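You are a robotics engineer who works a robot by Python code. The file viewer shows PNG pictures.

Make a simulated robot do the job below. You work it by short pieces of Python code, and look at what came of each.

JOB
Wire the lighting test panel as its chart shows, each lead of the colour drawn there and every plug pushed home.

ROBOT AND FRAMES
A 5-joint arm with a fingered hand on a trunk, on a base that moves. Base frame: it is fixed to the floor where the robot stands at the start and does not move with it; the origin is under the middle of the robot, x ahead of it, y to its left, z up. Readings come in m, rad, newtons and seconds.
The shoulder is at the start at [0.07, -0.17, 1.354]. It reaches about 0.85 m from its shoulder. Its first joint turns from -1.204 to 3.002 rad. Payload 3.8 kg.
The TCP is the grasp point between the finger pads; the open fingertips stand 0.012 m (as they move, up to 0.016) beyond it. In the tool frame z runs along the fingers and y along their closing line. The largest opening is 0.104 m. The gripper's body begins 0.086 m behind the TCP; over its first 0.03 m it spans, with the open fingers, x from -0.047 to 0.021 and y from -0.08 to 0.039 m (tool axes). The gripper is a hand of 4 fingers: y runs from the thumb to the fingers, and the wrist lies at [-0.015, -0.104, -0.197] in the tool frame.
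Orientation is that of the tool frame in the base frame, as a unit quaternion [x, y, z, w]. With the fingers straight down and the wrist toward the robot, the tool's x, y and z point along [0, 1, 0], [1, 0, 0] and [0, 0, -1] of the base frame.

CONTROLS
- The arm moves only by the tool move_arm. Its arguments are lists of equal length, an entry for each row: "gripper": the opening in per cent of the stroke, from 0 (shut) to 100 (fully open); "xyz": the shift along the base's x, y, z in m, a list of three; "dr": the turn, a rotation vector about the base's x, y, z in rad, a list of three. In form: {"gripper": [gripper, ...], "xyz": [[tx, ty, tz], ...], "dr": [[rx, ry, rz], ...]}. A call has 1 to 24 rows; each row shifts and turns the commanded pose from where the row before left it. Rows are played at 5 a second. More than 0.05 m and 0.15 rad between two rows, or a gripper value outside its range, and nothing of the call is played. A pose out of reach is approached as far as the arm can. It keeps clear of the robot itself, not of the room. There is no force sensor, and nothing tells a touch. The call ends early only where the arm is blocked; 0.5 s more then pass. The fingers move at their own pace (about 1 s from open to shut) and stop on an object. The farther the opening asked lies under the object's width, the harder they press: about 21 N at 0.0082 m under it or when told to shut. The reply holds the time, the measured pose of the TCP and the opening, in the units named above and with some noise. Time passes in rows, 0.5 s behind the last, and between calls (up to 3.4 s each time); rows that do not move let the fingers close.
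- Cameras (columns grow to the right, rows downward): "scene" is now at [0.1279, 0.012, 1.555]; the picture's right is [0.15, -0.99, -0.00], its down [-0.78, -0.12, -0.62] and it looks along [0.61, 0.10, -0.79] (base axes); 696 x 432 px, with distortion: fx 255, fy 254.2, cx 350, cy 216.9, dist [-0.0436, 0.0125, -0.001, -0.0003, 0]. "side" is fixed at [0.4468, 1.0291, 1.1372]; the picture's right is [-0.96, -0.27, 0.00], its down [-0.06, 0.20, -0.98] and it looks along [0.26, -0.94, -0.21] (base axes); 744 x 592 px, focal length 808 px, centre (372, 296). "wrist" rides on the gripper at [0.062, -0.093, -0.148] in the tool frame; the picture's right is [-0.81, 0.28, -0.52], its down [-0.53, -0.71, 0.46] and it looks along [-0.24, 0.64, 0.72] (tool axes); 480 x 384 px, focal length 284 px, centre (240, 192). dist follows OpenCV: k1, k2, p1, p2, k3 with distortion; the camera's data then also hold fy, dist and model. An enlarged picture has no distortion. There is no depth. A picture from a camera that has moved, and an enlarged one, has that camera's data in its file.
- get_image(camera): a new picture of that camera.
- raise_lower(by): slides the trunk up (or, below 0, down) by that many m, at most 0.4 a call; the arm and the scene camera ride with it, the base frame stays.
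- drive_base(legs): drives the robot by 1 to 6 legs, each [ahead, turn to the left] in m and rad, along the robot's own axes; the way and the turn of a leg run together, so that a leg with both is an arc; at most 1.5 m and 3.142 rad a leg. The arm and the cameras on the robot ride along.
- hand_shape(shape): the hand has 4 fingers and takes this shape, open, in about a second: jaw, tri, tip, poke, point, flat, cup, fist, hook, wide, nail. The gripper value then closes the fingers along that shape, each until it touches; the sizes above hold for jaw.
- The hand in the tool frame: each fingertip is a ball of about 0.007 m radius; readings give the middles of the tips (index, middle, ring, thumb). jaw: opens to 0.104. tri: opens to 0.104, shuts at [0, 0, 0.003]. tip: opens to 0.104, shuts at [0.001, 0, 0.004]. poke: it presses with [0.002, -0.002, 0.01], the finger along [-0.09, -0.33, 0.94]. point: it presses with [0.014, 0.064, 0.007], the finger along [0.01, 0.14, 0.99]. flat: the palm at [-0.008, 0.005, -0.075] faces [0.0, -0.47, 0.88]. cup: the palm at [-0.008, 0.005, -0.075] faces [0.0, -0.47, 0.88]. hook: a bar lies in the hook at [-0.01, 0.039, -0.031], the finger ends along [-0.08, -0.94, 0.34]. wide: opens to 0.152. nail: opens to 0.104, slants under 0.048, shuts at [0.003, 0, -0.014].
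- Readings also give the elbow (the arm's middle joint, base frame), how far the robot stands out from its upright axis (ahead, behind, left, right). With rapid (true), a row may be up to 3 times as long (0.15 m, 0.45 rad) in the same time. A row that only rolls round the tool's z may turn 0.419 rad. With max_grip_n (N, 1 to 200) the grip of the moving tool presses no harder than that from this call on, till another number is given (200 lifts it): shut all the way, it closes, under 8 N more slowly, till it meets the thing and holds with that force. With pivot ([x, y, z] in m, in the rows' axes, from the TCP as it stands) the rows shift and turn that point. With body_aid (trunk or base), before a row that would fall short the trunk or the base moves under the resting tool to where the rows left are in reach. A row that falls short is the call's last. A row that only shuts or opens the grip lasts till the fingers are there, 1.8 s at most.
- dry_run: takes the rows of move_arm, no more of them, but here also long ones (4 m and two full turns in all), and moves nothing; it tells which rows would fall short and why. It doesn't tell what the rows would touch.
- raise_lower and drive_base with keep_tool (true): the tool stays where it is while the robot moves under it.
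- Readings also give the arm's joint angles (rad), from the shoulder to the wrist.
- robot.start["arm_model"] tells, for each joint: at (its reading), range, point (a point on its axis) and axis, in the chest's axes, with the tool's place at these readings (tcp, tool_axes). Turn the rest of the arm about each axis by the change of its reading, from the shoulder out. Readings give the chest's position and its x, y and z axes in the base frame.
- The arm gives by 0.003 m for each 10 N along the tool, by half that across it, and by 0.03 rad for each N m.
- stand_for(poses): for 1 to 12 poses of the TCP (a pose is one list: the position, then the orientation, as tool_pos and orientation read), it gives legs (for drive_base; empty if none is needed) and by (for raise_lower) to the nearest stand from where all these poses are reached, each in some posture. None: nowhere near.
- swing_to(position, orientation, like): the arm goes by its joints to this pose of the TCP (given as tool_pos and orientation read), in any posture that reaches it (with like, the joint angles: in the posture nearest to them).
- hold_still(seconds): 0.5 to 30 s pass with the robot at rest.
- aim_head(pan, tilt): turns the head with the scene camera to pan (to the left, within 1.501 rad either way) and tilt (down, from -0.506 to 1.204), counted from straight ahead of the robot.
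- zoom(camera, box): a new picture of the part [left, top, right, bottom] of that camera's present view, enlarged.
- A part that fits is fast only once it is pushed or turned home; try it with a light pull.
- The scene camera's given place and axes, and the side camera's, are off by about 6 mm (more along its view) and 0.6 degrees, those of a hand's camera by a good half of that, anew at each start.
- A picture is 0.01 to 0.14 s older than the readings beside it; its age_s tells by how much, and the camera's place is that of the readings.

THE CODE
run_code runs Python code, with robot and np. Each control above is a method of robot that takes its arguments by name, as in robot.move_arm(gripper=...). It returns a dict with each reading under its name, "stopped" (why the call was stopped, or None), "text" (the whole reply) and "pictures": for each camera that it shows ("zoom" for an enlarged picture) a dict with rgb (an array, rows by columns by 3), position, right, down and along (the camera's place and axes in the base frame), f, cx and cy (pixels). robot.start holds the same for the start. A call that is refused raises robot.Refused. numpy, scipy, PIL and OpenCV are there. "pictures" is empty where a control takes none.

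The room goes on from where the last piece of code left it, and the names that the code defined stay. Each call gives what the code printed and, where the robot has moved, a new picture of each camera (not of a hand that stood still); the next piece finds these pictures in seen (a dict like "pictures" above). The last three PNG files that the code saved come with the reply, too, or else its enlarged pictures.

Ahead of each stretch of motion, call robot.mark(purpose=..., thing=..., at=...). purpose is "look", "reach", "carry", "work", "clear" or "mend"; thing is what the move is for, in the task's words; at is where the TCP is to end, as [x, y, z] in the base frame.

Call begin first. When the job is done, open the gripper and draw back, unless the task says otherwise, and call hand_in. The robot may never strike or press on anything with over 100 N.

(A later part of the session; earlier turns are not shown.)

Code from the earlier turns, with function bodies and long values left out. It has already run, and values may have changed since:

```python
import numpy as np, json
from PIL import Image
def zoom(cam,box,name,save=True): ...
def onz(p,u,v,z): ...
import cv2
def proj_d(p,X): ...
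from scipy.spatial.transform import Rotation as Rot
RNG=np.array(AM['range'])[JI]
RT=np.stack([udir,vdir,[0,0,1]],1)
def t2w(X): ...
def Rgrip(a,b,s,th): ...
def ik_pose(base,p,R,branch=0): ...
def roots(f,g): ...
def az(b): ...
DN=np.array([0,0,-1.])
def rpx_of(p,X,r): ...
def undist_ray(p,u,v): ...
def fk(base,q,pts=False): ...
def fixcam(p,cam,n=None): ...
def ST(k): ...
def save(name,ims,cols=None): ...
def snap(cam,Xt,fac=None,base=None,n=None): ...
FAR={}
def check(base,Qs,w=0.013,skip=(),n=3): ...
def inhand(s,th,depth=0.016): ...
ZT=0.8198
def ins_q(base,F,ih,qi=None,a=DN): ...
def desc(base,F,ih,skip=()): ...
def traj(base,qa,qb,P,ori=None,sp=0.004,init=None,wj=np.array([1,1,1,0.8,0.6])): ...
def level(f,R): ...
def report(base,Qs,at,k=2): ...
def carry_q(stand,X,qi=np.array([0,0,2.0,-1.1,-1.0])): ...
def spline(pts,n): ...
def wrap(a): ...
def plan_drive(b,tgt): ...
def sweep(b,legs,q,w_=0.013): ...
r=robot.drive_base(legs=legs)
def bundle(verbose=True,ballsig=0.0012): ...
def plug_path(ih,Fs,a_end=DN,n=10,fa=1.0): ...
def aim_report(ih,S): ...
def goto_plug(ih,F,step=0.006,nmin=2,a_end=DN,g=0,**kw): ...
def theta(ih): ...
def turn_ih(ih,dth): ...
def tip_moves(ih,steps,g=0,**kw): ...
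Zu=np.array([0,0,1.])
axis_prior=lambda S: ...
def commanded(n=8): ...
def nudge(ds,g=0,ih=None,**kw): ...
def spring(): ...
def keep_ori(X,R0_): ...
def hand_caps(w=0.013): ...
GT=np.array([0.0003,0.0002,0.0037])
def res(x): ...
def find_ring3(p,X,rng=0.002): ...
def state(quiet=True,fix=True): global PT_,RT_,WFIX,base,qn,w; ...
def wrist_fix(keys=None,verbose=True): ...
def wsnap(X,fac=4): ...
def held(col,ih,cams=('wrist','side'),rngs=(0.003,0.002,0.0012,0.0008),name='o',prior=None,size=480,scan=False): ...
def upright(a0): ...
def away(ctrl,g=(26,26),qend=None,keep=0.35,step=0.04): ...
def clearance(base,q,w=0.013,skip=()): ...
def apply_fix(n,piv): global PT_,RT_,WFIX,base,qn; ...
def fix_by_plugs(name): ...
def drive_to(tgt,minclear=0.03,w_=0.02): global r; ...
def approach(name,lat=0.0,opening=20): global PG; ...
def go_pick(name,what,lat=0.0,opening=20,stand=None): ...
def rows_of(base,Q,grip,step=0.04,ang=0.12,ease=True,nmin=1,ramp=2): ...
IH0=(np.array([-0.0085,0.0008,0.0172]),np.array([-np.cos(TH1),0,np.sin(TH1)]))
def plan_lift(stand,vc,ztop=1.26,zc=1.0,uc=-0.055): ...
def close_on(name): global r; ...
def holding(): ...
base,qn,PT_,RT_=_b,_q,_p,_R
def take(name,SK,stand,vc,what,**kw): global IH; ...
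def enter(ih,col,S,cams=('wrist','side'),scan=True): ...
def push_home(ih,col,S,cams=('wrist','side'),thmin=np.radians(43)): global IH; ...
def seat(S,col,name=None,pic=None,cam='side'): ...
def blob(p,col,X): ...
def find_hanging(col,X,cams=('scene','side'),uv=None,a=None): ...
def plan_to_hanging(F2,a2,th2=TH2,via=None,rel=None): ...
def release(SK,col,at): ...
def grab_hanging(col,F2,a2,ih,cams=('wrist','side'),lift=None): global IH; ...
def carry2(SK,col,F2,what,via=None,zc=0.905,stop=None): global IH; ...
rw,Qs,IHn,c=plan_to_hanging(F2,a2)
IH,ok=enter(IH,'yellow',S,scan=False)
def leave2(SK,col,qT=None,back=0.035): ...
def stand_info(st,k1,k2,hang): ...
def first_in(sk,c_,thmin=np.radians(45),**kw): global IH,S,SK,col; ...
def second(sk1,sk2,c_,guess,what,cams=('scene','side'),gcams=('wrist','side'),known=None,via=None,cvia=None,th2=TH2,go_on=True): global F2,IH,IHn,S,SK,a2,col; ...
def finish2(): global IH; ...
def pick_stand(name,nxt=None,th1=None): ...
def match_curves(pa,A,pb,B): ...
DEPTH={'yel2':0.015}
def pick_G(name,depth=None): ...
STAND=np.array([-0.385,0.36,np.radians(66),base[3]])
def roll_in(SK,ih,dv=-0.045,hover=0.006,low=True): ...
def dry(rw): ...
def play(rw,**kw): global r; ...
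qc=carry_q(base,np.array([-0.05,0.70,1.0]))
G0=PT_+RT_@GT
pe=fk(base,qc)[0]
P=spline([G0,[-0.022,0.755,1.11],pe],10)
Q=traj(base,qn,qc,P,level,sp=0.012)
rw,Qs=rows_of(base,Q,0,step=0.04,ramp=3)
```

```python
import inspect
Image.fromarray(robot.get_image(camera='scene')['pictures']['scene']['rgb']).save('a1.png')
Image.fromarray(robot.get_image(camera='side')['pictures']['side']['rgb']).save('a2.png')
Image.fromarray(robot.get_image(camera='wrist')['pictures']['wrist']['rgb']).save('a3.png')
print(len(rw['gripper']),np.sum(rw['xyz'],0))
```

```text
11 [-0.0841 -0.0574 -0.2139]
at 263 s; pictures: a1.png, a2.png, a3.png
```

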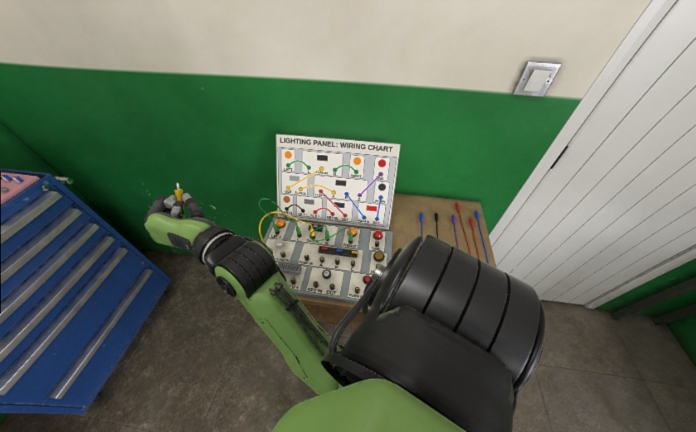

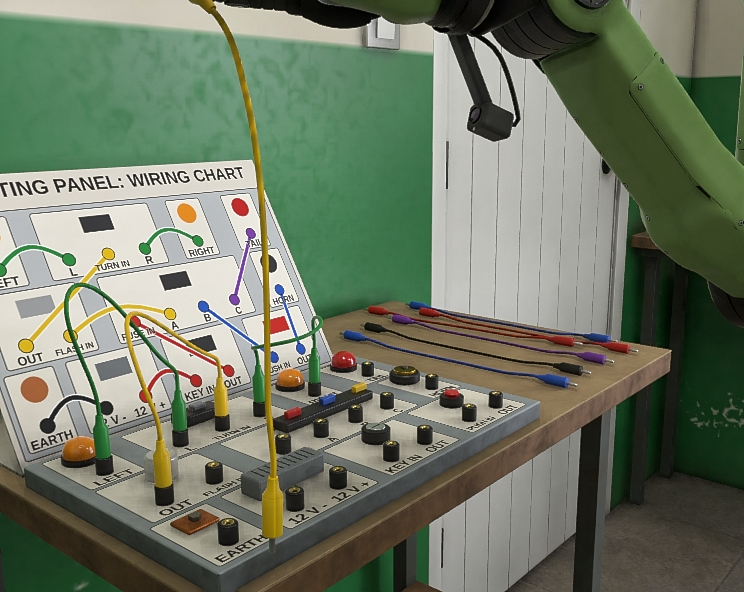

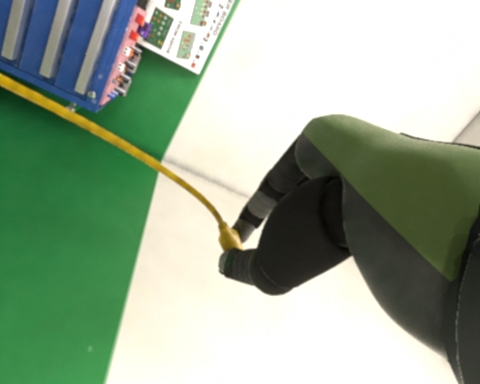

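```python
robot.mark(purpose='carry',thing='yellow lead, first plug to FLASH IN',at=t2w(ST('FLASH')+[0,0,0.02]).round(3).tolist())
play(rw);state(False);holding()
ok=first_in('FLASH','yellow',dv=-0.02);print(ok)
```

```text
t 266.2 base [-0.3844  0.3574  1.1486  1.3537] q [-0.183 -0.103  2.374 -1.23  -1.028] pinch [-0.0498  0.7     0.9996] w 0.0098 tips [0.0008, 0.011, 0.0039] [0.0007, -0.0108, 0.003]
  n [21, 39] in hand: F [-0.0091  0.0015  0.0166] a [-0.7501  0.0086  0.6613] theta 41.4 depth mm 16.2 off mm [2.2 1.2 2.5]
  roll in 19 [(0.0262, 'can', 'index', 19), (0.0316, 'battery', 'thumb', 19), (0.0346, 'TURN', 'ring', 19)]
  wrist fix mm [-0.7  0.4 -1.5] ['FUSE', 'EARTH'] rms 0.06
t 272.1 base [-0.3854  0.3583  1.1487  1.3528] q [-0.196  0.491  1.682 -0.481  1.694] pinch [0.1249 0.6971 0.8877] w 0.0098 tips [0.0008, 0.011, 0.0039] [0.0002, -0.0104, 0.0032]
  n [23, 51] in hand: F [-0.0096  0.0018  0.0158] a [-0.7968  0.0212  0.6038] theta 37.2 depth mm 15.4 off mm [2.2 1.2 2.9]
tip - socket mm [1.32 1.39 5.14] tilt deg [ 1.1 -0.7]
  clear [(0.0203, 'can', 'index', 3), (0.0233, 'battery', 'thumb', 3)]
  t 276.1 off plan mm [-0.23  0.55  1.41] mrad [-4.3  4.7 -5.6] tips [0.0017, 0.0056, 0.0038] [0.0008, -0.0049, 0.0029]
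  n [0, 8] in hand: F [-0.007   0.0017  0.0178] a [-0.8694 -0.0523  0.4913] theta 29.5 depth mm 14.2 off mm [4.1 2.1 7.5]
tip - socket mm [-1.59  1.68 -2.11] tilt deg [-3.1 -8.6]
NOT ENTERED
False
at 277 s; pictures: scene, wrist, side, o.png
```

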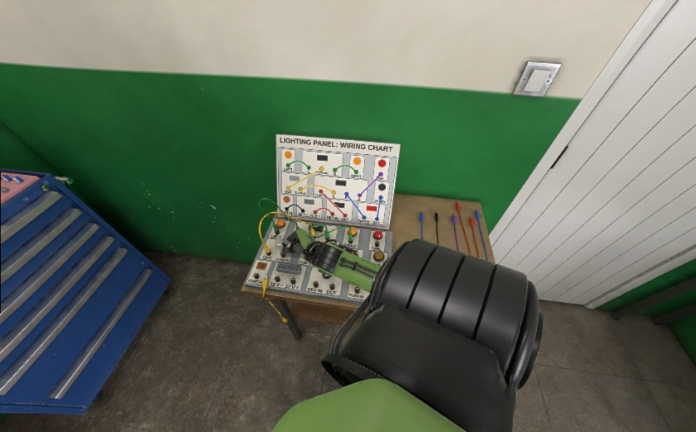

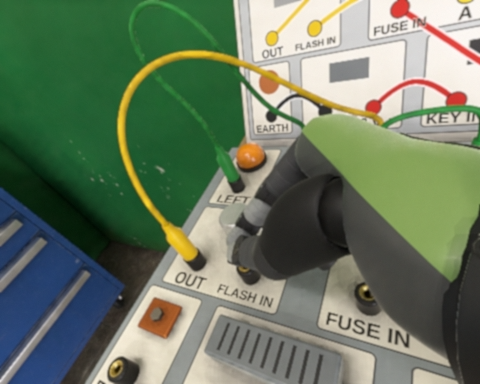

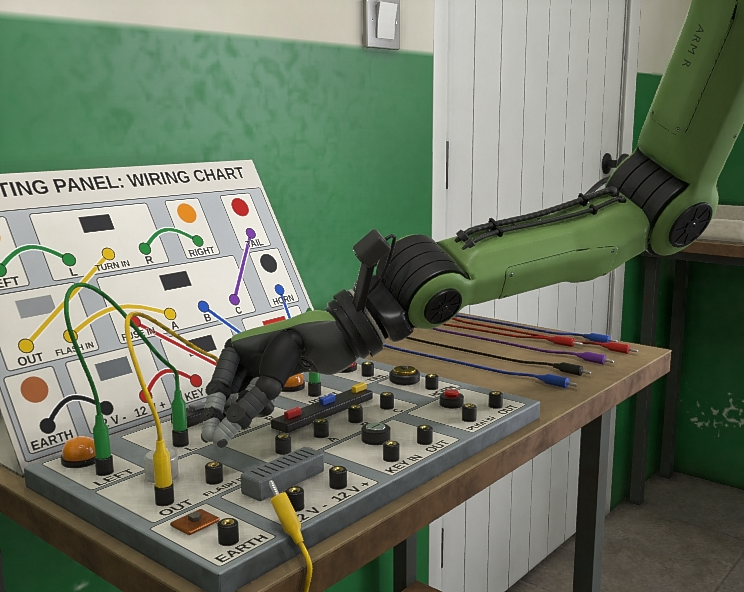

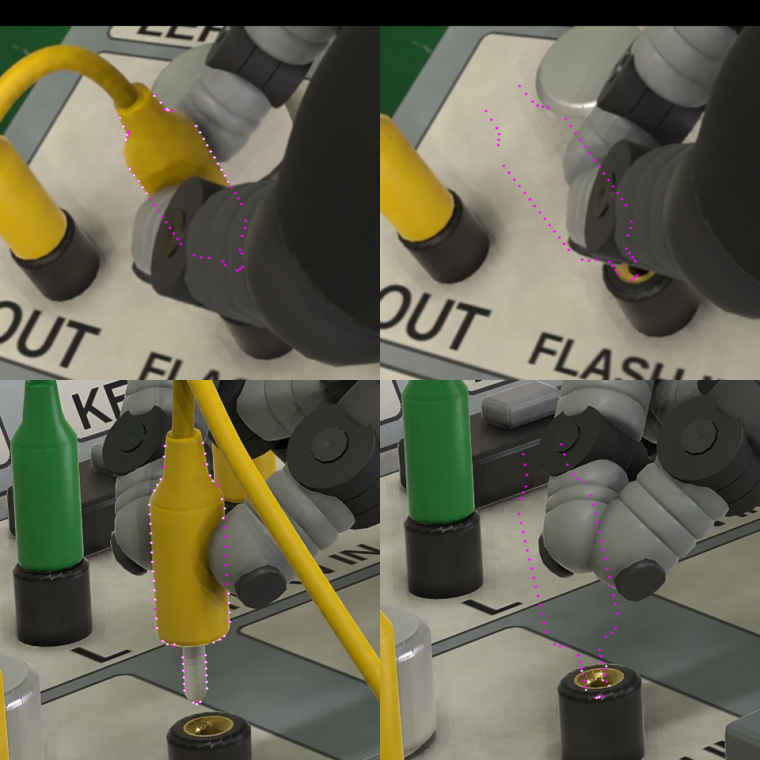

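```python
P_={c:robot.get_image(camera=c) for c in ('scene','side','wrist')}
print(P_['scene'].get('time_s'))
for i,c in enumerate(P_): Image.fromarray(P_[c]['pictures'][c]['rgb']).save(f'a{i+1}.png')
zoom('scene',[200,240,400,400],'a1')
print(r['text'])
```

```text
None
time_s: 276.1
tool_pos: [0.7401, 0.4439, 0.8819]
orientation: [0.726, 0.527, 0.35, -0.27]
width: 0.0002
shape: tip
fingertips: [[0.0017, 0.0056, 0.0038], [-0.008, -0.0041, -0.0474], [-0.0252, -0.0077, -0.0564], [0.0008, -0.0049, 0.0029]]
joint angles: [-0.194, 0.478, 0.0, 1.658, 0.0, -0.463, 1.703]
elbow: [0.3836, 0.1336, 1.0546]
joints allow a turn about the tool's z of: [0.0, -0.349]
trunk travel left (down, up): [-0.807, 0.133]
robot x, y, heading: [0.1373, 0.3561, 0.716]
stands out: [0.532, 0.272, 0.309, 0.408]
chest position: [0.1377, 0.3539, 1.3545]
chest axes: [[0.7554, 0.6553, 0.0], [-0.6553, 0.7554, 0.0002], [0.0001, -0.0001, 1.0]]
head pan, tilt: [-1.0, 0.85]
at 278 s; pictures: a2.png, a3.png, a1.png
```

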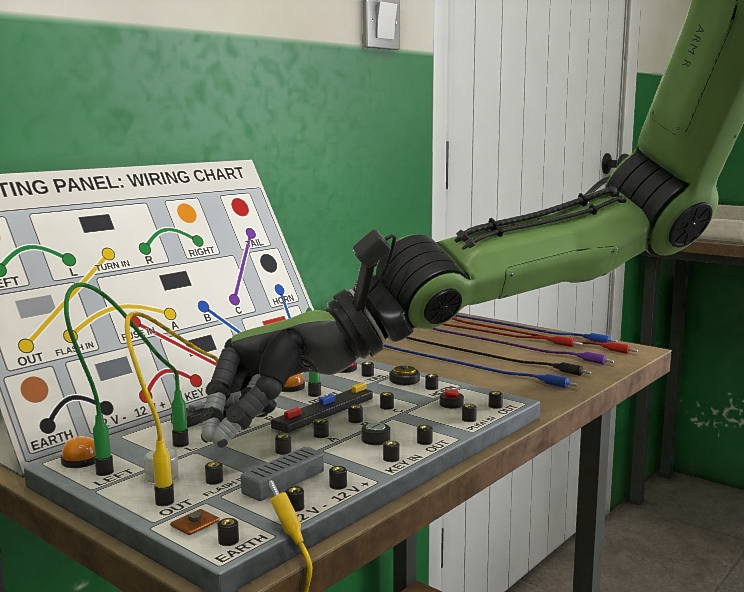

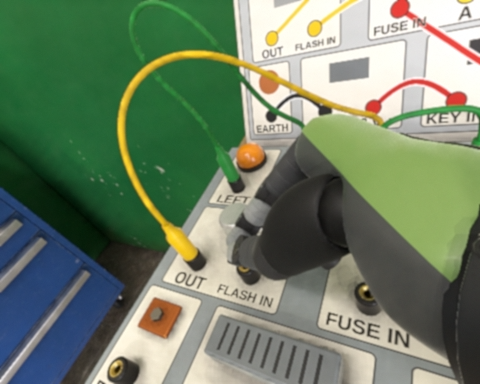

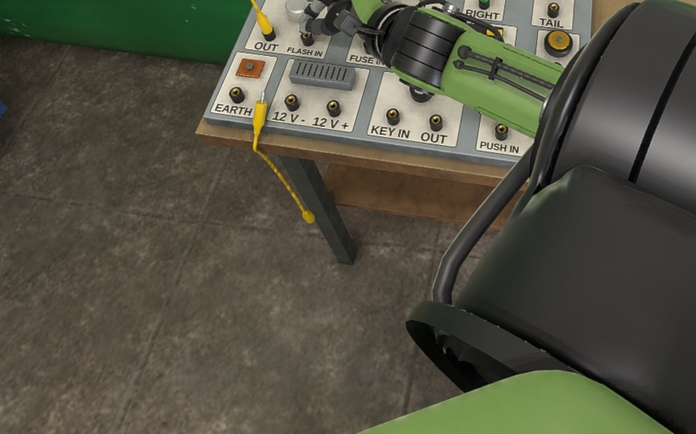

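```python
zoom('side',[220,460,386,592],'a1');zoom('scene',[245,255,315,310],'a2');zoom('scene',[230,255,346,327+10],'a3');print(robot.get_image(camera='side')['text'])
```

```text
taken
at 278 s; pictures: a1.png, a2.png, a3.png
```

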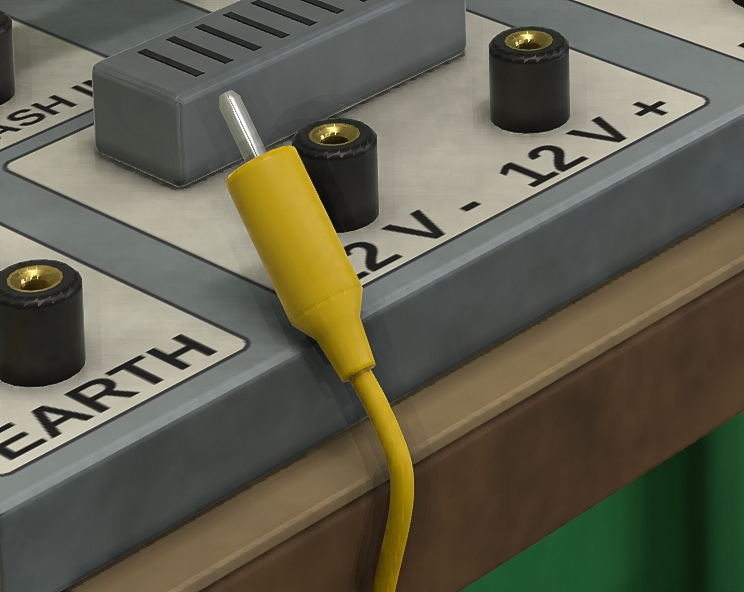

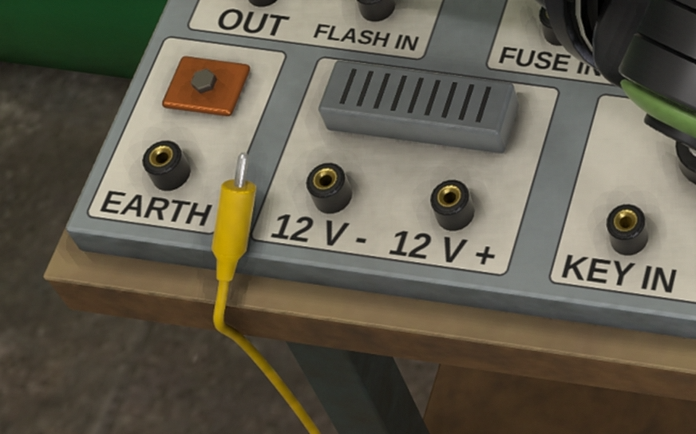

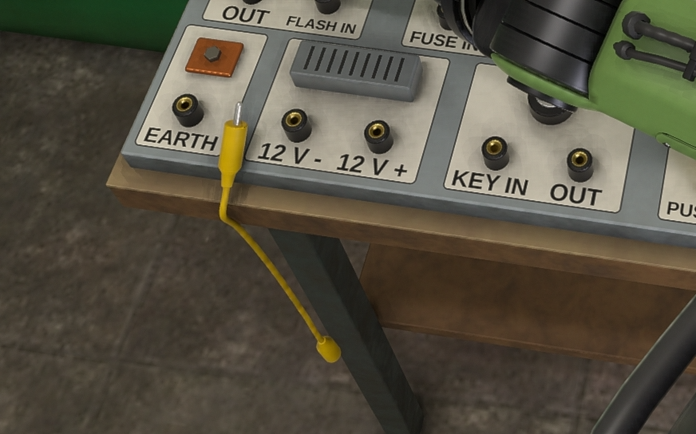

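```python
state(False)
X=np.array([0.02,0.72,0.85])
Fp,ap=find_hanging('yellow',X,a=[0.65,0,0.76])
print(Fp,ap,np.degrees(np.arcsin(ap[2])))
print(IH0,IHn,GT,RNG,DEPTH)
```

```text
wrist fix mm [-0.4  1.5 -0.3] ['FUSE', 'EARTH'] rms 0.06
t 276.1 base [-0.3854  0.3583  1.1489  1.353 ] q [-0.194  0.478  1.657 -0.464  1.702] pinch [0.1237 0.696  0.8793] w 0.0002 tips [0.0017, 0.0056, 0.0038] [0.0008, -0.0049, 0.0029]
[array([353.2258, 218.2624]), array([387.4569, 362.5667])]
blob at [0.0137 0.7191 0.8517] [0.0013 0.0013]
hanging F [0.0262 0.7177 0.8631] a [ 0.6794 -0.0818  0.7292] [46, 61]
[0.0262 0.7177 0.8631] [ 0.6794 -0.0818  0.7292] 46.82202550462626
(array([-0.0085,  0.0008,  0.0172]), array([-0.6691,  0.    ,  0.7431])) (array([0.0122, 0.0002, 0.0152]), array([0.7193, 0.    , 0.6947])) [0.0003 0.0002 0.0037] [[-1.1519  2.9671]
 [-0.28    2.5656]
 [ 0.0349  2.5133]
 [-2.0071  2.0071]
 [-3.002   3.002 ]] {'yel2': 0.015}
at 278 s; pictures: o.png
```

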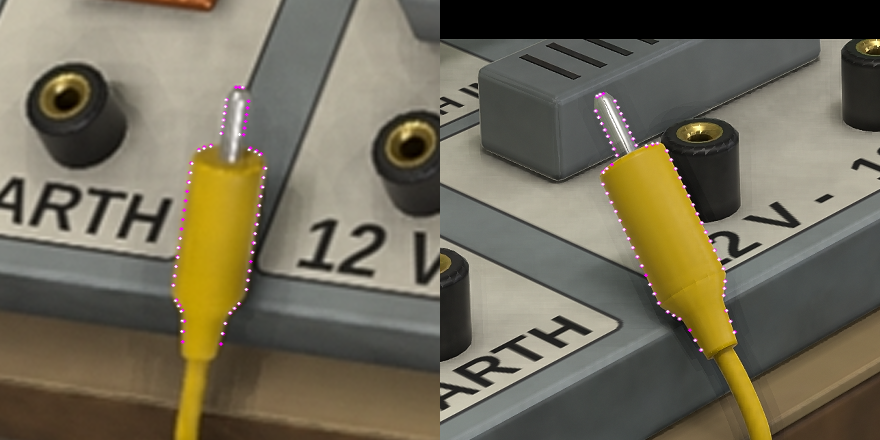

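```python
def perch_opts(b,ths=(42,48,54)):
    out=[]
    for s in (-1,1):
        for th in ths:
            ih=inhand(s,np.radians(th),0.015);seen_=[]
            for qi in ([0,0.3,1.5,-0.6,1.3],[0,0.3,1.5,-0.6,-0.8],[0,0.,2.0,-1.1,-1.],[0,0.,2.0,-1.1,1.],[0,0,1.8,0.5,-2.],[0,0,1.8,0.5,2.],[0,0,1.8,0.5,0]):
                q=ins_q(b,Fp,ih,qi=np.array(qi,float),a=ap)
                if q is None or any(np.linalg.norm(q-x)<0.05 for x in seen_): continue
                seen_.append(q);p,R=fk(b,q);out.append((s,th,q.round(2),R[:,2].round(2),R[:,1].round(2),clearance(b,q,0.022)[:2]))
    return out
for dh in (0,-0.1,-0.2,-0.3):
    b=base+[0,0,0,dh];print('dh',dh)
    for o in perch_opts(b,(45,)): print('  ',o)
```

```text
dh 0
dh -0.1
   (-1, 45, array([-0.1 ,  0.06,  1.14,  1.16, -1.1 ]), array([0.8 , 0.53, 0.28]), array([-0.58,  0.55,  0.6 ]), [(-0.0204, 'panel', 'thumb'), (-0.0184, 'table', 'thumb')])
dh -0.2
   (-1, 45, array([-0.2 ,  0.12,  1.56,  0.93, -1.  ]), array([0.75, 0.57, 0.34]), array([-0.63,  0.45,  0.64]), [(-0.0222, 'table', 'thumb'), (-0.0199, 'panel', 'thumb')])
dh -0.3
   (-1, 45, array([-0.13,  0.24,  1.68,  1.02, -0.72]), array([0.58, 0.64, 0.51]), array([-0.72,  0.11,  0.68]), [(-0.0322, 'table', 'thumb'), (-0.0182, 'panel', 'thumb')])
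   (1, 45, array([-0.08,  0.16,  1.59,  0.82, -2.98]), array([0.01, 0.18, 0.98]), array([ 0.3 ,  0.94, -0.17]), [(-0.0271, 'table', 'thumb'), (-0.0172, 'panel', 'index')])
at 278 s; pictures: none, as the robot has not moved
```

```python
Gp_=Fp-ap*0.015
b0=np.array([0,0,-1.]);b0=b0-ap*(ap@b0);b0/=np.linalg.norm(b0)
res_=[]
for th in (40,46):
  for rho in (-20,-10,0,10,20):
    bb=Rot.from_rotvec(ap*np.radians(rho)).apply(b0);R=Rgrip(ap,bb,-1,np.radians(th))
    for dh in (0,-0.08,-0.16,-0.24):
      for psi in np.radians([30,45,55,66,76,86]):
        for cu in (-0.34,-0.385,-0.44,-0.5,-0.56):
            for cv,q in roots(lambda cv:ik_pose((cu,cv,psi,base[3]+dh),Gp_-R@GT,R),np.arange(0.2,1.0,0.04)):
                b=np.array([cu,cv,psi,base[3]+dh]);c=clearance(b,q,0.021)
                if c[0][0]>-0.002 and q[1]>-0.1: res_.append((np.linalg.norm(b[:2]-base[:2])+0.3*abs(psi-base[2])+0.5*abs(dh),th,rho,b.round(3),q.round(2),c[:2]))
res_.sort(key=lambda x:x[0]);print(len(res_))
for x in res_[:30]: print(x)
```

```text
74
(np.float64(0.4677905690398846), 40, 0, array([-0.56 ,  0.577,  0.524,  1.353]), array([-0.01, -0.08,  1.18,  0.35, -1.62]), [(0.0012, 'panel', 'index'), (0.0114, '12-', 'thumb')])
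(np.float64(0.5143418012641875), 40, 0, array([-0.5  ,  0.664,  0.524,  1.353]), array([-0.28,  0.01,  1.44,  0.37, -1.53]), [(0.0012, 'panel', 'index'), (0.0114, '12-', 'thumb')])
(np.float64(0.5145223866494231), 46, 0, array([-0.5  ,  0.664,  0.524,  1.353]), array([-0.25,  0.01,  1.33,  0.53, -1.59]), [(-0.0001, 'panel', 'index'), (0.0114, '12-', 'thumb')])
(np.float64(0.5183332050714086), 46, 0, array([-0.56 ,  0.639,  0.524,  1.353]), array([-0.07,  0.03,  1.17,  0.51, -1.57]), [(-0.0001, 'panel', 'index'), (0.0114, '12-', 'thumb')])
(np.float64(0.5243099378295675), 40, 0, array([-0.56 ,  0.646,  0.524,  1.353]), array([-0.11,  0.04,  1.3 ,  0.34, -1.49]), [(0.0012, 'panel', 'index'), (0.0114, '12-', 'thumb')])
(np.float64(0.529884426970167), 40, 0, array([-0.44 ,  0.696,  0.524,  1.353]), array([-0.46,  0.01,  1.55,  0.44, -1.53]), [(0.0012, 'panel', 'index'), (0.0114, '12-', 'thumb')])
(np.float64(0.5307638790771653), 46, 0, array([-0.44 ,  0.697,  0.524,  1.353]), array([-0.43,  0.01,  1.44,  0.59, -1.59]), [(-0.0001, 'panel', 'index'), (0.0114, '12-', 'thumb')])
(np.float64(0.5513403711681549), 46, 0, array([-0.56 ,  0.631,  0.524,  1.273]), array([-0.16,  0.01,  1.57,  0.2 , -1.59]), [(-0.0001, 'panel', 'index'), (0.0114, '12-', 'thumb')])
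(np.float64(0.5518791033761457), 40, 0, array([-0.5  ,  0.662,  0.524,  1.273]), array([-0.37,  0.01,  1.8 ,  0.09, -1.53]), [(0.0012, 'panel', 'index'), (0.0114, '12-', 'thumb')])
(np.float64(0.552473749459859), 46, 0, array([-0.5  ,  0.662,  0.524,  1.273]), array([-0.35,  0.01,  1.72,  0.25, -1.59]), [(-0.0001, 'panel', 'index'), (0.0114, '12-', 'thumb')])
(np.float64(0.5529412021905218), 40, 0, array([-0.56 ,  0.633,  0.524,  1.273]), array([-0.18,  0.02,  1.66,  0.05, -1.51]), [(0.0012, 'panel', 'index'), (0.0114, '12-', 'thumb')])
(np.float64(0.556346993214401), 40, 0, array([-0.385,  0.727,  0.524,  1.353]), array([-0.61,  0.01,  1.6 ,  0.53, -1.53]), [(0.0012, 'panel', 'index'), (0.0114, '12-', 'thumb')])
(np.float64(0.5574032330689115), 46, 0, array([-0.385,  0.728,  0.524,  1.353]), array([-0.57,  0.  ,  1.5 ,  0.69, -1.6 ]), [(-0.0001, 'panel', 'index'), (0.0114, '12-', 'thumb')])
(np.float64(0.5685890684363734), 40, 0, array([-0.44 ,  0.695,  0.524,  1.273]), array([-0.56,  0.01,  1.91,  0.18, -1.53]), [(0.0012, 'panel', 'index'), (0.0114, '12-', 'thumb')])
(np.float64(0.5695841753773235), 46, 0, array([-0.44 ,  0.696,  0.524,  1.273]), array([-0.54,  0.01,  1.82,  0.33, -1.6 ]), [(-0.0001, 'panel', 'index'), (0.0114, '12-', 'thumb')])
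(np.float64(0.5845657530992819), 40, 0, array([-0.34 ,  0.753,  0.524,  1.353]), array([-0.73,  0.  ,  1.62,  0.63, -1.53]), [(0.0012, 'panel', 'index'), (0.0114, '12-', 'thumb')])
(np.float64(0.5856706372508274), 46, 0, array([-0.34 ,  0.754,  0.524,  1.353]), array([-0.68,  0.  ,  1.51,  0.78, -1.6 ]), [(-0.0001, 'panel', 'index'), (0.0114, '12-', 'thumb')])
(np.float64(0.58967298705396), 46, 0, array([-0.56 ,  0.629,  0.524,  1.193]), array([-0.19,  0.01,  1.88, -0.08, -1.59]), [(-0.0001, 'panel', 'index'), (0.0114, '12-', 'thumb')])
(np.float64(0.5907471407359888), 40, 0, array([-0.56 ,  0.63 ,  0.524,  1.193]), array([-0.19,  0.02,  1.95, -0.23, -1.52]), [(0.0012, 'panel', 'index'), (0.0114, '12-', 'thumb')])
(np.float64(0.5909011289056916), 40, 0, array([-0.5  ,  0.661,  0.524,  1.193]), array([-0.39,  0.01,  2.1 , -0.19, -1.53]), [(0.0012, 'panel', 'index'), (0.0114, '12-', 'thumb')])
(np.float64(0.5916081424850662), 46, 0, array([-0.5  ,  0.661,  0.524,  1.193]), array([-0.39,  0.01,  2.03, -0.03, -1.59]), [(-0.0001, 'panel', 'index'), (0.0114, '12-', 'thumb')])
(np.float64(0.5954247502733281), 40, 0, array([-0.385,  0.726,  0.524,  1.273]), array([-0.74,  0.  ,  1.96,  0.3 , -1.53]), [(0.0012, 'panel', 'index'), (0.0114, '12-', 'thumb')])
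(np.float64(0.5965333507753545), 46, 0, array([-0.385,  0.727,  0.524,  1.273]), array([-0.71,  0.  ,  1.88,  0.45, -1.6 ]), [(-0.0001, 'panel', 'index'), (0.0114, '12-', 'thumb')])
(np.float64(0.5997358091816353), 46, 10, array([-0.44 ,  0.767,  0.524,  1.353]), array([-0.48,  0.22,  1.36,  0.82, -1.32]), [(0.0007, 'panel', 'thumb'), (0.0093, '12-', 'thumb')])
(np.float64(0.6012303320896121), 40, 10, array([-0.44 ,  0.768,  0.524,  1.353]), array([-0.53,  0.24,  1.47,  0.67, -1.24]), [(0.0014, 'panel', 'thumb'), (0.0092, '12-', 'thumb')])
(np.float64(0.6024242141261267), 46, 10, array([-0.44 ,  0.729,  0.524,  1.273]), array([-0.58,  0.19,  1.77,  0.51, -1.35]), [(0.0007, 'panel', 'thumb'), (0.0093, '12-', 'thumb')])
(np.float64(0.602537912036669), 40, 10, array([-0.44 ,  0.729,  0.524,  1.273]), array([-0.61,  0.22,  1.85,  0.37, -1.27]), [(0.0014, 'panel', 'thumb'), (0.0092, '12-', 'thumb')])
(np.float64(0.6041603593256872), 46, 10, array([-0.5  ,  0.717,  0.524,  1.273]), array([-0.42,  0.23,  1.68,  0.45, -1.3 ]), [(0.0007, 'panel', 'thumb'), (0.0093, '12-', 'thumb')])
(np.float64(0.6078370223878894), 40, 10, array([-0.5  ,  0.721,  0.524,  1.273]), array([-0.45,  0.27,  1.77,  0.31, -1.2 ]), [(0.0014, 'panel', 'thumb'), (0.0092, '12-', 'thumb')])
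(np.float64(0.6079265418700167), 40, 0, array([-0.44 ,  0.694,  0.524,  1.193]), array([-0.61,  0.01,  2.22, -0.08, -1.53]), [(0.0012, 'panel', 'index'), (0.0114, '12-', 'thumb')])
at 278 s; pictures: none, as the robot has not moved
```

```python
sc=fixcam(robot.get_image(camera='scene')['pictures']['scene'],'scene',None)
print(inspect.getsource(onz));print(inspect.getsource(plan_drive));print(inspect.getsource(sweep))
for uv in [(168,283),(85,413),(130,345),(5,413)]:
    d=undist_ray(sc,*uv) if 'undist_ray' in globals() else None
    for z in (0.0,0.12): 
        t=(z-sc['position'][2])/d[2];print(uv,z,(np.array(sc['position'])+t*d).round(2))
print('now',desc(base,ST('FLASH'),IH0,('FLASH',)))
res_=[]
for th in (42,):
  for rho in (-10,-5,0,5,10,15):
    bb=Rot.from_rotvec(ap*np.radians(rho)).apply(b0);R=Rgrip(ap,bb,-1,np.radians(th));G_=Fp-ap*0.014
    for psi in np.radians([20,30,35,40,45,50]):
        for cu in (-0.34,-0.40,-0.46,-0.52):
            for cv,q in roots(lambda cv:ik_pose((cu,cv,psi,base[3]),G_-R@GT,R),np.arange(0.3,0.9,0.02)):
                b=np.array([cu,cv,psi,base[3]]);c=clearance(b,q,0.021)
                if c[0][0]>-0.002 and q[1]>-0.14: res_.append((cv,rho,b.round(3),q.round(2),c[0],desc(b,ST('FLASH'),IH0,('FLASH',))))
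res_.sort(key=lambda x:x[0])
for x in res_[:40]: print(*x[1:])
```

```text
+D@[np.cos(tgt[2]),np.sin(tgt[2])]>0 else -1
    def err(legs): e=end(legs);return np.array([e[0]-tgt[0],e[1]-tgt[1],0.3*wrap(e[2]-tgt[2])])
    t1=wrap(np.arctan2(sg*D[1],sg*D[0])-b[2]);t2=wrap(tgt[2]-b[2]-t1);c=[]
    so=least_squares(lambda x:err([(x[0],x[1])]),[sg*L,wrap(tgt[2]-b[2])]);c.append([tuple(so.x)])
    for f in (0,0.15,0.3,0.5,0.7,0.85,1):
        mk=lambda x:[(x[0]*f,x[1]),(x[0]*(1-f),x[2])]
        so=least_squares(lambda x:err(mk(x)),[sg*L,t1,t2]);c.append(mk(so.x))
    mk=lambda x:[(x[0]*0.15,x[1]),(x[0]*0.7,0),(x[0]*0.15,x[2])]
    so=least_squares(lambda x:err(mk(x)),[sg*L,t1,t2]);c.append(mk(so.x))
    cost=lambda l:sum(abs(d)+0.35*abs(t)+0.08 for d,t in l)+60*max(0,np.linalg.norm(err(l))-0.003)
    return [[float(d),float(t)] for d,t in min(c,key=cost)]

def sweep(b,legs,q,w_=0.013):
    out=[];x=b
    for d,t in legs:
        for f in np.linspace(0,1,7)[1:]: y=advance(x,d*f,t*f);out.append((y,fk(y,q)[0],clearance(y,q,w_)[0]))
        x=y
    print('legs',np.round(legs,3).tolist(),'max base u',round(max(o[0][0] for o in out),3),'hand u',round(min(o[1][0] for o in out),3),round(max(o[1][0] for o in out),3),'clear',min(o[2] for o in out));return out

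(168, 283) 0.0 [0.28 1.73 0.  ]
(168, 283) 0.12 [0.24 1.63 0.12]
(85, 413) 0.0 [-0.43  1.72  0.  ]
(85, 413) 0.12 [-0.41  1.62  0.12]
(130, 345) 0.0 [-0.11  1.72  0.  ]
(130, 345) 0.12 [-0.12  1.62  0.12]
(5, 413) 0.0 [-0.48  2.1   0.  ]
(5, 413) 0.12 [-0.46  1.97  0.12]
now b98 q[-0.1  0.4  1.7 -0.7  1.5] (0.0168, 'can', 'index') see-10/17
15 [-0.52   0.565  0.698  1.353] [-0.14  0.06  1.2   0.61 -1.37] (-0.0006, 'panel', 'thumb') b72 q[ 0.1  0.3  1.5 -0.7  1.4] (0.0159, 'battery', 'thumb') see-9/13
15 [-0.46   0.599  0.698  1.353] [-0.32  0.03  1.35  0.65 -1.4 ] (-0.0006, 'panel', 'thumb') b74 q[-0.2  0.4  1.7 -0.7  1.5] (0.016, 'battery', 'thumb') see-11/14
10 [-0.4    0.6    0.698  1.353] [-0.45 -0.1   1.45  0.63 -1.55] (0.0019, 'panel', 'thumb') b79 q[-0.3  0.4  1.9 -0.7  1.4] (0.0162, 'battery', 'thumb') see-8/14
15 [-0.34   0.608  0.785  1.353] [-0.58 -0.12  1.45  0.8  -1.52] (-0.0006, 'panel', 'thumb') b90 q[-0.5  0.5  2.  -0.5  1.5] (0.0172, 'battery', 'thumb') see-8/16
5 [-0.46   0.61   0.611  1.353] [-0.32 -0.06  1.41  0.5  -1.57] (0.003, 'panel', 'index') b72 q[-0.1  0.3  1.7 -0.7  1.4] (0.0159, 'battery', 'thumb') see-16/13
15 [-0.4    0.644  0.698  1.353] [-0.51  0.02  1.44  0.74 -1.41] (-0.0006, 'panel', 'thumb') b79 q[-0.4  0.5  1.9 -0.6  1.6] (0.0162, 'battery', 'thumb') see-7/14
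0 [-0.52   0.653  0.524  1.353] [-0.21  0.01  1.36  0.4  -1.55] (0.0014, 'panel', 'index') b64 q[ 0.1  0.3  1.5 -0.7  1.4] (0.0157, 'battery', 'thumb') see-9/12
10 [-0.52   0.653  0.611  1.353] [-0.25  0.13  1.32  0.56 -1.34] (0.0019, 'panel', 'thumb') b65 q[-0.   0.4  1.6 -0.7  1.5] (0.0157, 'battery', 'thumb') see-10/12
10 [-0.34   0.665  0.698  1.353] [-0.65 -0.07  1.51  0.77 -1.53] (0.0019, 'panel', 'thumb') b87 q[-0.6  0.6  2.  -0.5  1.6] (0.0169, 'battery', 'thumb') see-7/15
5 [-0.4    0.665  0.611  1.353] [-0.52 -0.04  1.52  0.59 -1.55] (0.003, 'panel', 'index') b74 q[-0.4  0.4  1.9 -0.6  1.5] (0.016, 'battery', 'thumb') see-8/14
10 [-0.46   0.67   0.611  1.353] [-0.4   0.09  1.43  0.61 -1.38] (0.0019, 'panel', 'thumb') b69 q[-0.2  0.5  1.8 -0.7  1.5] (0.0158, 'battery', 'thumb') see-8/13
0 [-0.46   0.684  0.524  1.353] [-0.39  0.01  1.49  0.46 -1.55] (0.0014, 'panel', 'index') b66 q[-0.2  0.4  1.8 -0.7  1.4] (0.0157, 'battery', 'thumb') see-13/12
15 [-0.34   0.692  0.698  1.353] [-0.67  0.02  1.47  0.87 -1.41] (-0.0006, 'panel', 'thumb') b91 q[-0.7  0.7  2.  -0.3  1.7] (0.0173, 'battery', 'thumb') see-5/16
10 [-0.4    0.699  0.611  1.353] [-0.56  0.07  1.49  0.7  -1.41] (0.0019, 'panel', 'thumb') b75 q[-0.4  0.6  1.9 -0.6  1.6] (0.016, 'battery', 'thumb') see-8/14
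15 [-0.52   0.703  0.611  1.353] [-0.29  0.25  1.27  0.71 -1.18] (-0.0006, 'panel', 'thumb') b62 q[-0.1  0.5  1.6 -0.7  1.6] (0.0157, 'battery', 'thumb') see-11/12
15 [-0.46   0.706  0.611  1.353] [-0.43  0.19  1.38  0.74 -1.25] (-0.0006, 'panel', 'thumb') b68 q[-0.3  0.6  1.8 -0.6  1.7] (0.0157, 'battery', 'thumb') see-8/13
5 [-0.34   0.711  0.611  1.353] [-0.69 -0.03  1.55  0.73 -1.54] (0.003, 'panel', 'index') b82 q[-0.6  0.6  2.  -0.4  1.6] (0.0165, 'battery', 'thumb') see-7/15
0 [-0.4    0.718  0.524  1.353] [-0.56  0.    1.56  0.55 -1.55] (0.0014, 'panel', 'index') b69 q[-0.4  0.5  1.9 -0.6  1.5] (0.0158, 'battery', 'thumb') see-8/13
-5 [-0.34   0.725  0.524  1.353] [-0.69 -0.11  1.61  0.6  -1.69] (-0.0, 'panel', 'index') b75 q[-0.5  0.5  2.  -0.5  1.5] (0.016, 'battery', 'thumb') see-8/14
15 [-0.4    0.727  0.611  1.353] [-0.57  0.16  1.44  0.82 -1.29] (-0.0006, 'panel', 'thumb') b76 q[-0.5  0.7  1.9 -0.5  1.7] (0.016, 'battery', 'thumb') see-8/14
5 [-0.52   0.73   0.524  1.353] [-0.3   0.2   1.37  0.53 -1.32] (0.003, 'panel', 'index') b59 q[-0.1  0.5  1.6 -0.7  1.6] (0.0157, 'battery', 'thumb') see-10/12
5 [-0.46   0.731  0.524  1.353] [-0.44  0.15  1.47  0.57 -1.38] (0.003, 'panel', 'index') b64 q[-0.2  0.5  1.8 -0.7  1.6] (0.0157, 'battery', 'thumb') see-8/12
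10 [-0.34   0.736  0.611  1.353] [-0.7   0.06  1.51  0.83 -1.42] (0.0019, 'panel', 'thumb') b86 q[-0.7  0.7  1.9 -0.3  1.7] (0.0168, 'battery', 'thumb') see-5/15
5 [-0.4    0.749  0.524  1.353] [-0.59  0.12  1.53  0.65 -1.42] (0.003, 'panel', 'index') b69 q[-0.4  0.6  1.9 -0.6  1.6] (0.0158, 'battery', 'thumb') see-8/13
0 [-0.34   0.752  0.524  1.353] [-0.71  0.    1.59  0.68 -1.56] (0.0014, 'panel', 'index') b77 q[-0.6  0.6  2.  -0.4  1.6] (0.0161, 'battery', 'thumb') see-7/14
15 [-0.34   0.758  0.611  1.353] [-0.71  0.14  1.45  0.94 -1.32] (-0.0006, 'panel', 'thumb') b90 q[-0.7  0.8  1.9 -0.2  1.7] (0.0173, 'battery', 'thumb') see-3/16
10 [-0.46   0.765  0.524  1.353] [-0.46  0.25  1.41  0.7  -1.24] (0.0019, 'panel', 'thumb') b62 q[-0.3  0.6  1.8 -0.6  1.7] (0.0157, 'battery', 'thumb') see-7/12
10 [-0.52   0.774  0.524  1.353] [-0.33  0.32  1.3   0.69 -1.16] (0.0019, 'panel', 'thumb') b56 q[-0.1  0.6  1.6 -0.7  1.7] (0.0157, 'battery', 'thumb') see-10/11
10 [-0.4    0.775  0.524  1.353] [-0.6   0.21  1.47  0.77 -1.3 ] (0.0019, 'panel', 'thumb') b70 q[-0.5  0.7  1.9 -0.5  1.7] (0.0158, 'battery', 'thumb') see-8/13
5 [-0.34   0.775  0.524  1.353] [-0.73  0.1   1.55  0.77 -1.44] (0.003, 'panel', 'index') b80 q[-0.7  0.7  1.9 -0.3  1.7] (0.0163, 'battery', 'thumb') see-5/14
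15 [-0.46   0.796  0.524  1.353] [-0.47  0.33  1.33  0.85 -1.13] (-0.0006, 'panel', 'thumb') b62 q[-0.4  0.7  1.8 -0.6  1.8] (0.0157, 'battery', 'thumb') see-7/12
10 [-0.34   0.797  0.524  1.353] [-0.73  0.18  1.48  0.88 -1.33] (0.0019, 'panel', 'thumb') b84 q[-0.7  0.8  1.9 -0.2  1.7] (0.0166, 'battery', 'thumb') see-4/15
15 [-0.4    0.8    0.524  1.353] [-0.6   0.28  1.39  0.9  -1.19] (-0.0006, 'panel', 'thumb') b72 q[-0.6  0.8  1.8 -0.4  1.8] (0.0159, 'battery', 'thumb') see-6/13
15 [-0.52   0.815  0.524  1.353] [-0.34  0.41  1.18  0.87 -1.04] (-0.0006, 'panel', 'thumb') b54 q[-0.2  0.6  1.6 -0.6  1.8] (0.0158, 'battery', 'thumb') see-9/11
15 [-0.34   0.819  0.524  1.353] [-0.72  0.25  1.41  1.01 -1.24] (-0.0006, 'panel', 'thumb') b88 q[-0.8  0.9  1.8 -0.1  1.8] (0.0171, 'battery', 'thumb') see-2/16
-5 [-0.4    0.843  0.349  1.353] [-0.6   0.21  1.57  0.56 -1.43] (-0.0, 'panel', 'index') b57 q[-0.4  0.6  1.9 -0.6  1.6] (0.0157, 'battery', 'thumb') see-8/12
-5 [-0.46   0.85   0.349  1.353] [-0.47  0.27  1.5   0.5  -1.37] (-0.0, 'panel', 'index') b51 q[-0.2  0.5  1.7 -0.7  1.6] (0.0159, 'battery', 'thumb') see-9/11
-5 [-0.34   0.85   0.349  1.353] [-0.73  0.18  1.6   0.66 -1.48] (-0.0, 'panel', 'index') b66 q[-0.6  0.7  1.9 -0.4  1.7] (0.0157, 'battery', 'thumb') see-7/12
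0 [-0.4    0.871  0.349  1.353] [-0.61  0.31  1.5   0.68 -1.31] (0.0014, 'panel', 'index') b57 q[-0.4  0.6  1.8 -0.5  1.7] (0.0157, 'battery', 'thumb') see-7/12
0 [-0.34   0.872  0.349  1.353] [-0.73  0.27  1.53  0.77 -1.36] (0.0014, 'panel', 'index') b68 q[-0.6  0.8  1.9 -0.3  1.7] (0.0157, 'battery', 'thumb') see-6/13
at 278 s; pictures: none, as the robot has not moved
```

```python
tp=np.array(r['fingertips']);C=[PT_+RT_@tp[i] for i in (0,3)]
ims=[]
for p in (snap('side',C[0]),snap('scene',C[0]),wsnap(C[0],4)):
    im=p['rgb'].copy()
    for c in C:
        uv=proj_d(p,c);s=rpx_of(p,c,1)
        for t in np.linspace(0,2*np.pi,36,endpoint=False):
            cv2.circle(im,(int(round(uv[0]+0.007*s*np.cos(t))),int(round(uv[1]+0.007*s*np.sin(t)))),1,(255,0,255),-1)
    uv=proj_d(p,(C[0]+C[1])/2);h=int(0.028*rpx_of(p,C[0],1));x,y=int(uv[0]),int(uv[1])
    im=cv2.copyMakeBorder(im,h,h,h,h,cv2.BORDER_CONSTANT);ims.append(cv2.resize(im[y:y+2*h,x:x+2*h],(520,520),interpolation=cv2.INTER_CUBIC))
save('o',ims)
print(RT_.round(2))
# same joints as the planned pinch, tried from this stand (dry run only)
qq=np.array([-0.52,-0.04,1.52,0.59,-1.55]);p1,R1=fk(base,qq)
d=robot.dry_run(gripper=[20],xyz=[(RT@(p1-PT_)).tolist()],dr=[(RT@Rot.from_matrix(R1@RT_.T).as_rotvec()).tolist()]);print(d['text'])
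```

```text
[[-0.06  0.99 -0.12]
 [ 0.61  0.13  0.78]
 [ 0.79 -0.02 -0.61]]
would fall short: row 1 (row 1: the arm can't take that pose from this posture; short by 0.195 m and 2.635 rad; no clear posture reaches the last pose from here; with body_aid the robot looks for a place from which the rows are in reach)
fingertips at the last pose, as now bent (base frame): [[0.547, 0.456, 0.852], [0.485, 0.446, 0.863], [0.478, 0.442, 0.88], [0.545, 0.448, 0.856]]
at 278 s; pictures: scene, wrist, side, o.png
```

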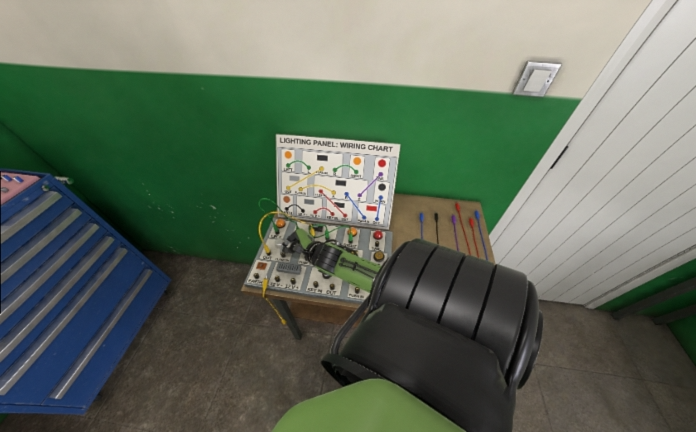

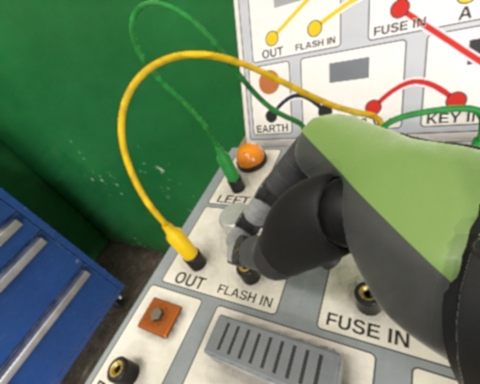

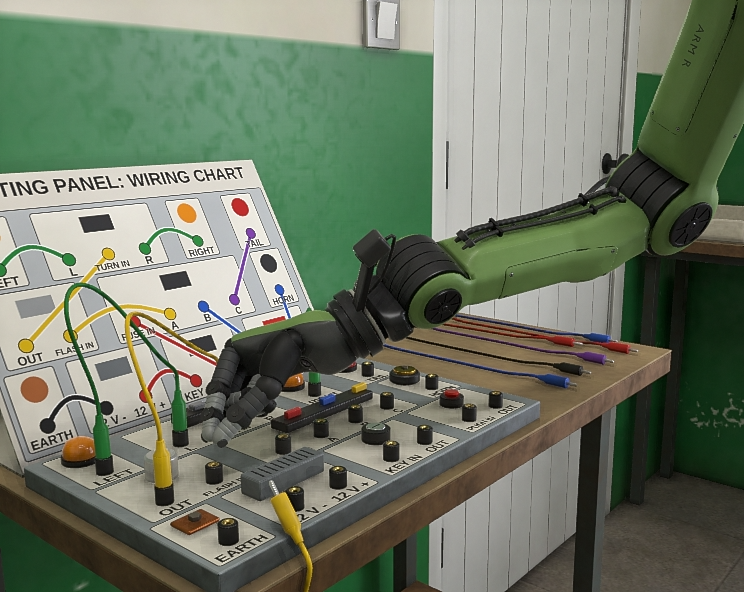

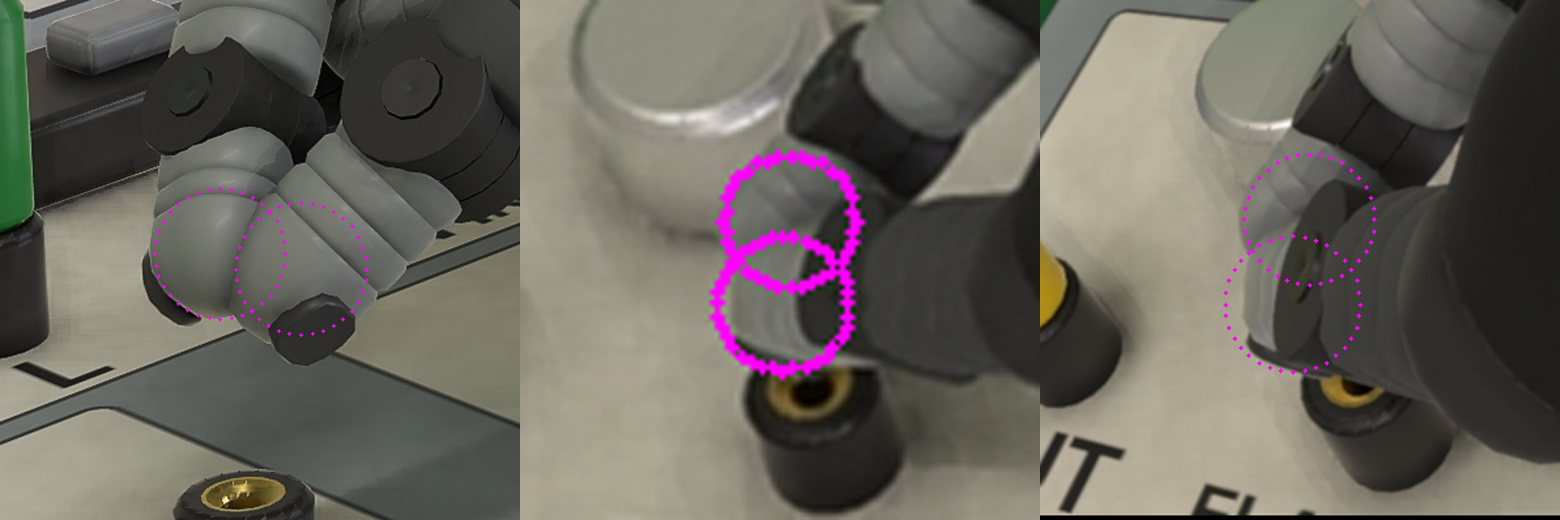

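```python
def qtest(q,via=()):
    Qk=np.array([qn,*via,q]);t=np.linspace(0,len(Qk)-1,25);Q=np.array([np.interp(t,np.arange(len(Qk)),Qk[:,j]) for j in range(5)]).T
    PR=[fk(base,x) for x in Q];n=24
    rw=dict(gripper=[20]*n,xyz=[(RT@(PR[i+1][0]-PR[i][0])).tolist() for i in range(n)],dr=[(RT@Rot.from_matrix(PR[i+1][1]@PR[i][1].T).as_rotvec()).tolist() for i in range(n)])
    return robot.dry_run(**rw)['text'].split('\n')[0][:230]
for x in res_[:24]:
    print(x[1],x[2],x[3],x[4][0],x[5][:4],qtest(x[3],[np.array([x[3][0],0.4,x[3][2],x[3][3],x[3][4]])]))
```

```text
15 [-0.52   0.565  0.698  1.353] [-0.14  0.06  1.2   0.61 -1.37] -0.0006 b72  every row is in reach
15 [-0.46   0.599  0.698  1.353] [-0.32  0.03  1.35  0.65 -1.4 ] -0.0006 b74  every row is in reach
10 [-0.4    0.6    0.698  1.353] [-0.45 -0.1   1.45  0.63 -1.55] 0.0019 b79  would fall short: row 23, 24 (row 23: the arm would meet the robot's body; short by 0.015 m and 0.052 rad; no clear posture reaches the last pose from here; it does with the tool turned by [0.0, -0.262, -0.035] rad about the base 
15 [-0.34   0.608  0.785  1.353] [-0.58 -0.12  1.45  0.8  -1.52] -0.0006 b90  would fall short: row 22, 23, 24 (row 22: the arm would meet the robot's body; short by 0.01 m and 0.035 rad; no clear posture reaches the last pose from here; with body_aid the robot looks for a place from which the rows are in r
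5 [-0.46   0.61   0.611  1.353] [-0.32 -0.06  1.41  0.5  -1.57] 0.003 b72  every row is in reach
15 [-0.4    0.644  0.698  1.353] [-0.51  0.02  1.44  0.74 -1.41] -0.0006 b79  every row is in reach
0 [-0.52   0.653  0.524  1.353] [-0.21  0.01  1.36  0.4  -1.55] 0.0014 b64  every row is in reach
10 [-0.52   0.653  0.611  1.353] [-0.25  0.13  1.32  0.56 -1.34] 0.0019 b65  every row is in reach
10 [-0.34   0.665  0.698  1.353] [-0.65 -0.07  1.51  0.77 -1.53] 0.0019 b87  would fall short: row 23, 24 (row 23: the arm would meet the robot's body; short by 0.007 m and 0.035 rad; no clear posture reaches the last pose from here; with body_aid the robot looks for a place from which the rows are in reac
5 [-0.4    0.665  0.611  1.353] [-0.52 -0.04  1.52  0.59 -1.55] 0.003 b74  would fall short: row 24 (row 24: the arm would meet the robot's body; short by 0.008 m and 0.035 rad; no clear posture reaches the last pose from here; with body_aid the robot looks for a place from which the rows are in reach)
10 [-0.46   0.67   0.611  1.353] [-0.4   0.09  1.43  0.61 -1.38] 0.0019 b69  every row is in reach
0 [-0.46   0.684  0.524  1.353] [-0.39  0.01  1.49  0.46 -1.55] 0.0014 b66  every row is in reach
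15 [-0.34   0.692  0.698  1.353] [-0.67  0.02  1.47  0.87 -1.41] -0.0006 b91  every row is in reach
10 [-0.4    0.699  0.611  1.353] [-0.56  0.07  1.49  0.7  -1.41] 0.0019 b75  every row is in reach
15 [-0.52   0.703  0.611  1.353] [-0.29  0.25  1.27  0.71 -1.18] -0.0006 b62  every row is in reach
15 [-0.46   0.706  0.611  1.353] [-0.43  0.19  1.38  0.74 -1.25] -0.0006 b68  every row is in reach
5 [-0.34   0.711  0.611  1.353] [-0.69 -0.03  1.55  0.73 -1.54] 0.003 b82  would fall short: row 24 (row 24: the arm would meet the robot's body; short by 0.007 m and 0.035 rad; no clear posture reaches the last pose from here; it does with the base -0.2 m ahead and 0.0 to the left and the trunk moved by
0 [-0.4    0.718  0.524  1.353] [-0.56  0.    1.56  0.55 -1.55] 0.0014 b69  every row is in reach
-5 [-0.34   0.725  0.524  1.353] [-0.69 -0.11  1.61  0.6  -1.69] -0.0 b75  would fall short: row 22, 23, 24 (row 22: the arm would meet the robot's body; short by 0.003 m and 0.017 rad; no clear posture reaches the last pose from here; with body_aid the robot looks for a place from which the rows are in 
15 [-0.4    0.727  0.611  1.353] [-0.57  0.16  1.44  0.82 -1.29] -0.0006 b76  every row is in reach
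5 [-0.52   0.73   0.524  1.353] [-0.3   0.2   1.37  0.53 -1.32] 0.003 b59  every row is in reach
5 [-0.46   0.731  0.524  1.353] [-0.44  0.15  1.47  0.57 -1.38] 0.003 b64  every row is in reach
10 [-0.34   0.736  0.611  1.353] [-0.7   0.06  1.51  0.83 -1.42] 0.0019 b86  every row is in reach
5 [-0.4    0.749  0.524  1.353] [-0.59  0.12  1.53  0.65 -1.42] 0.003 b69  every row is in reach
at 278 s; pictures: scene, wrist, side
```

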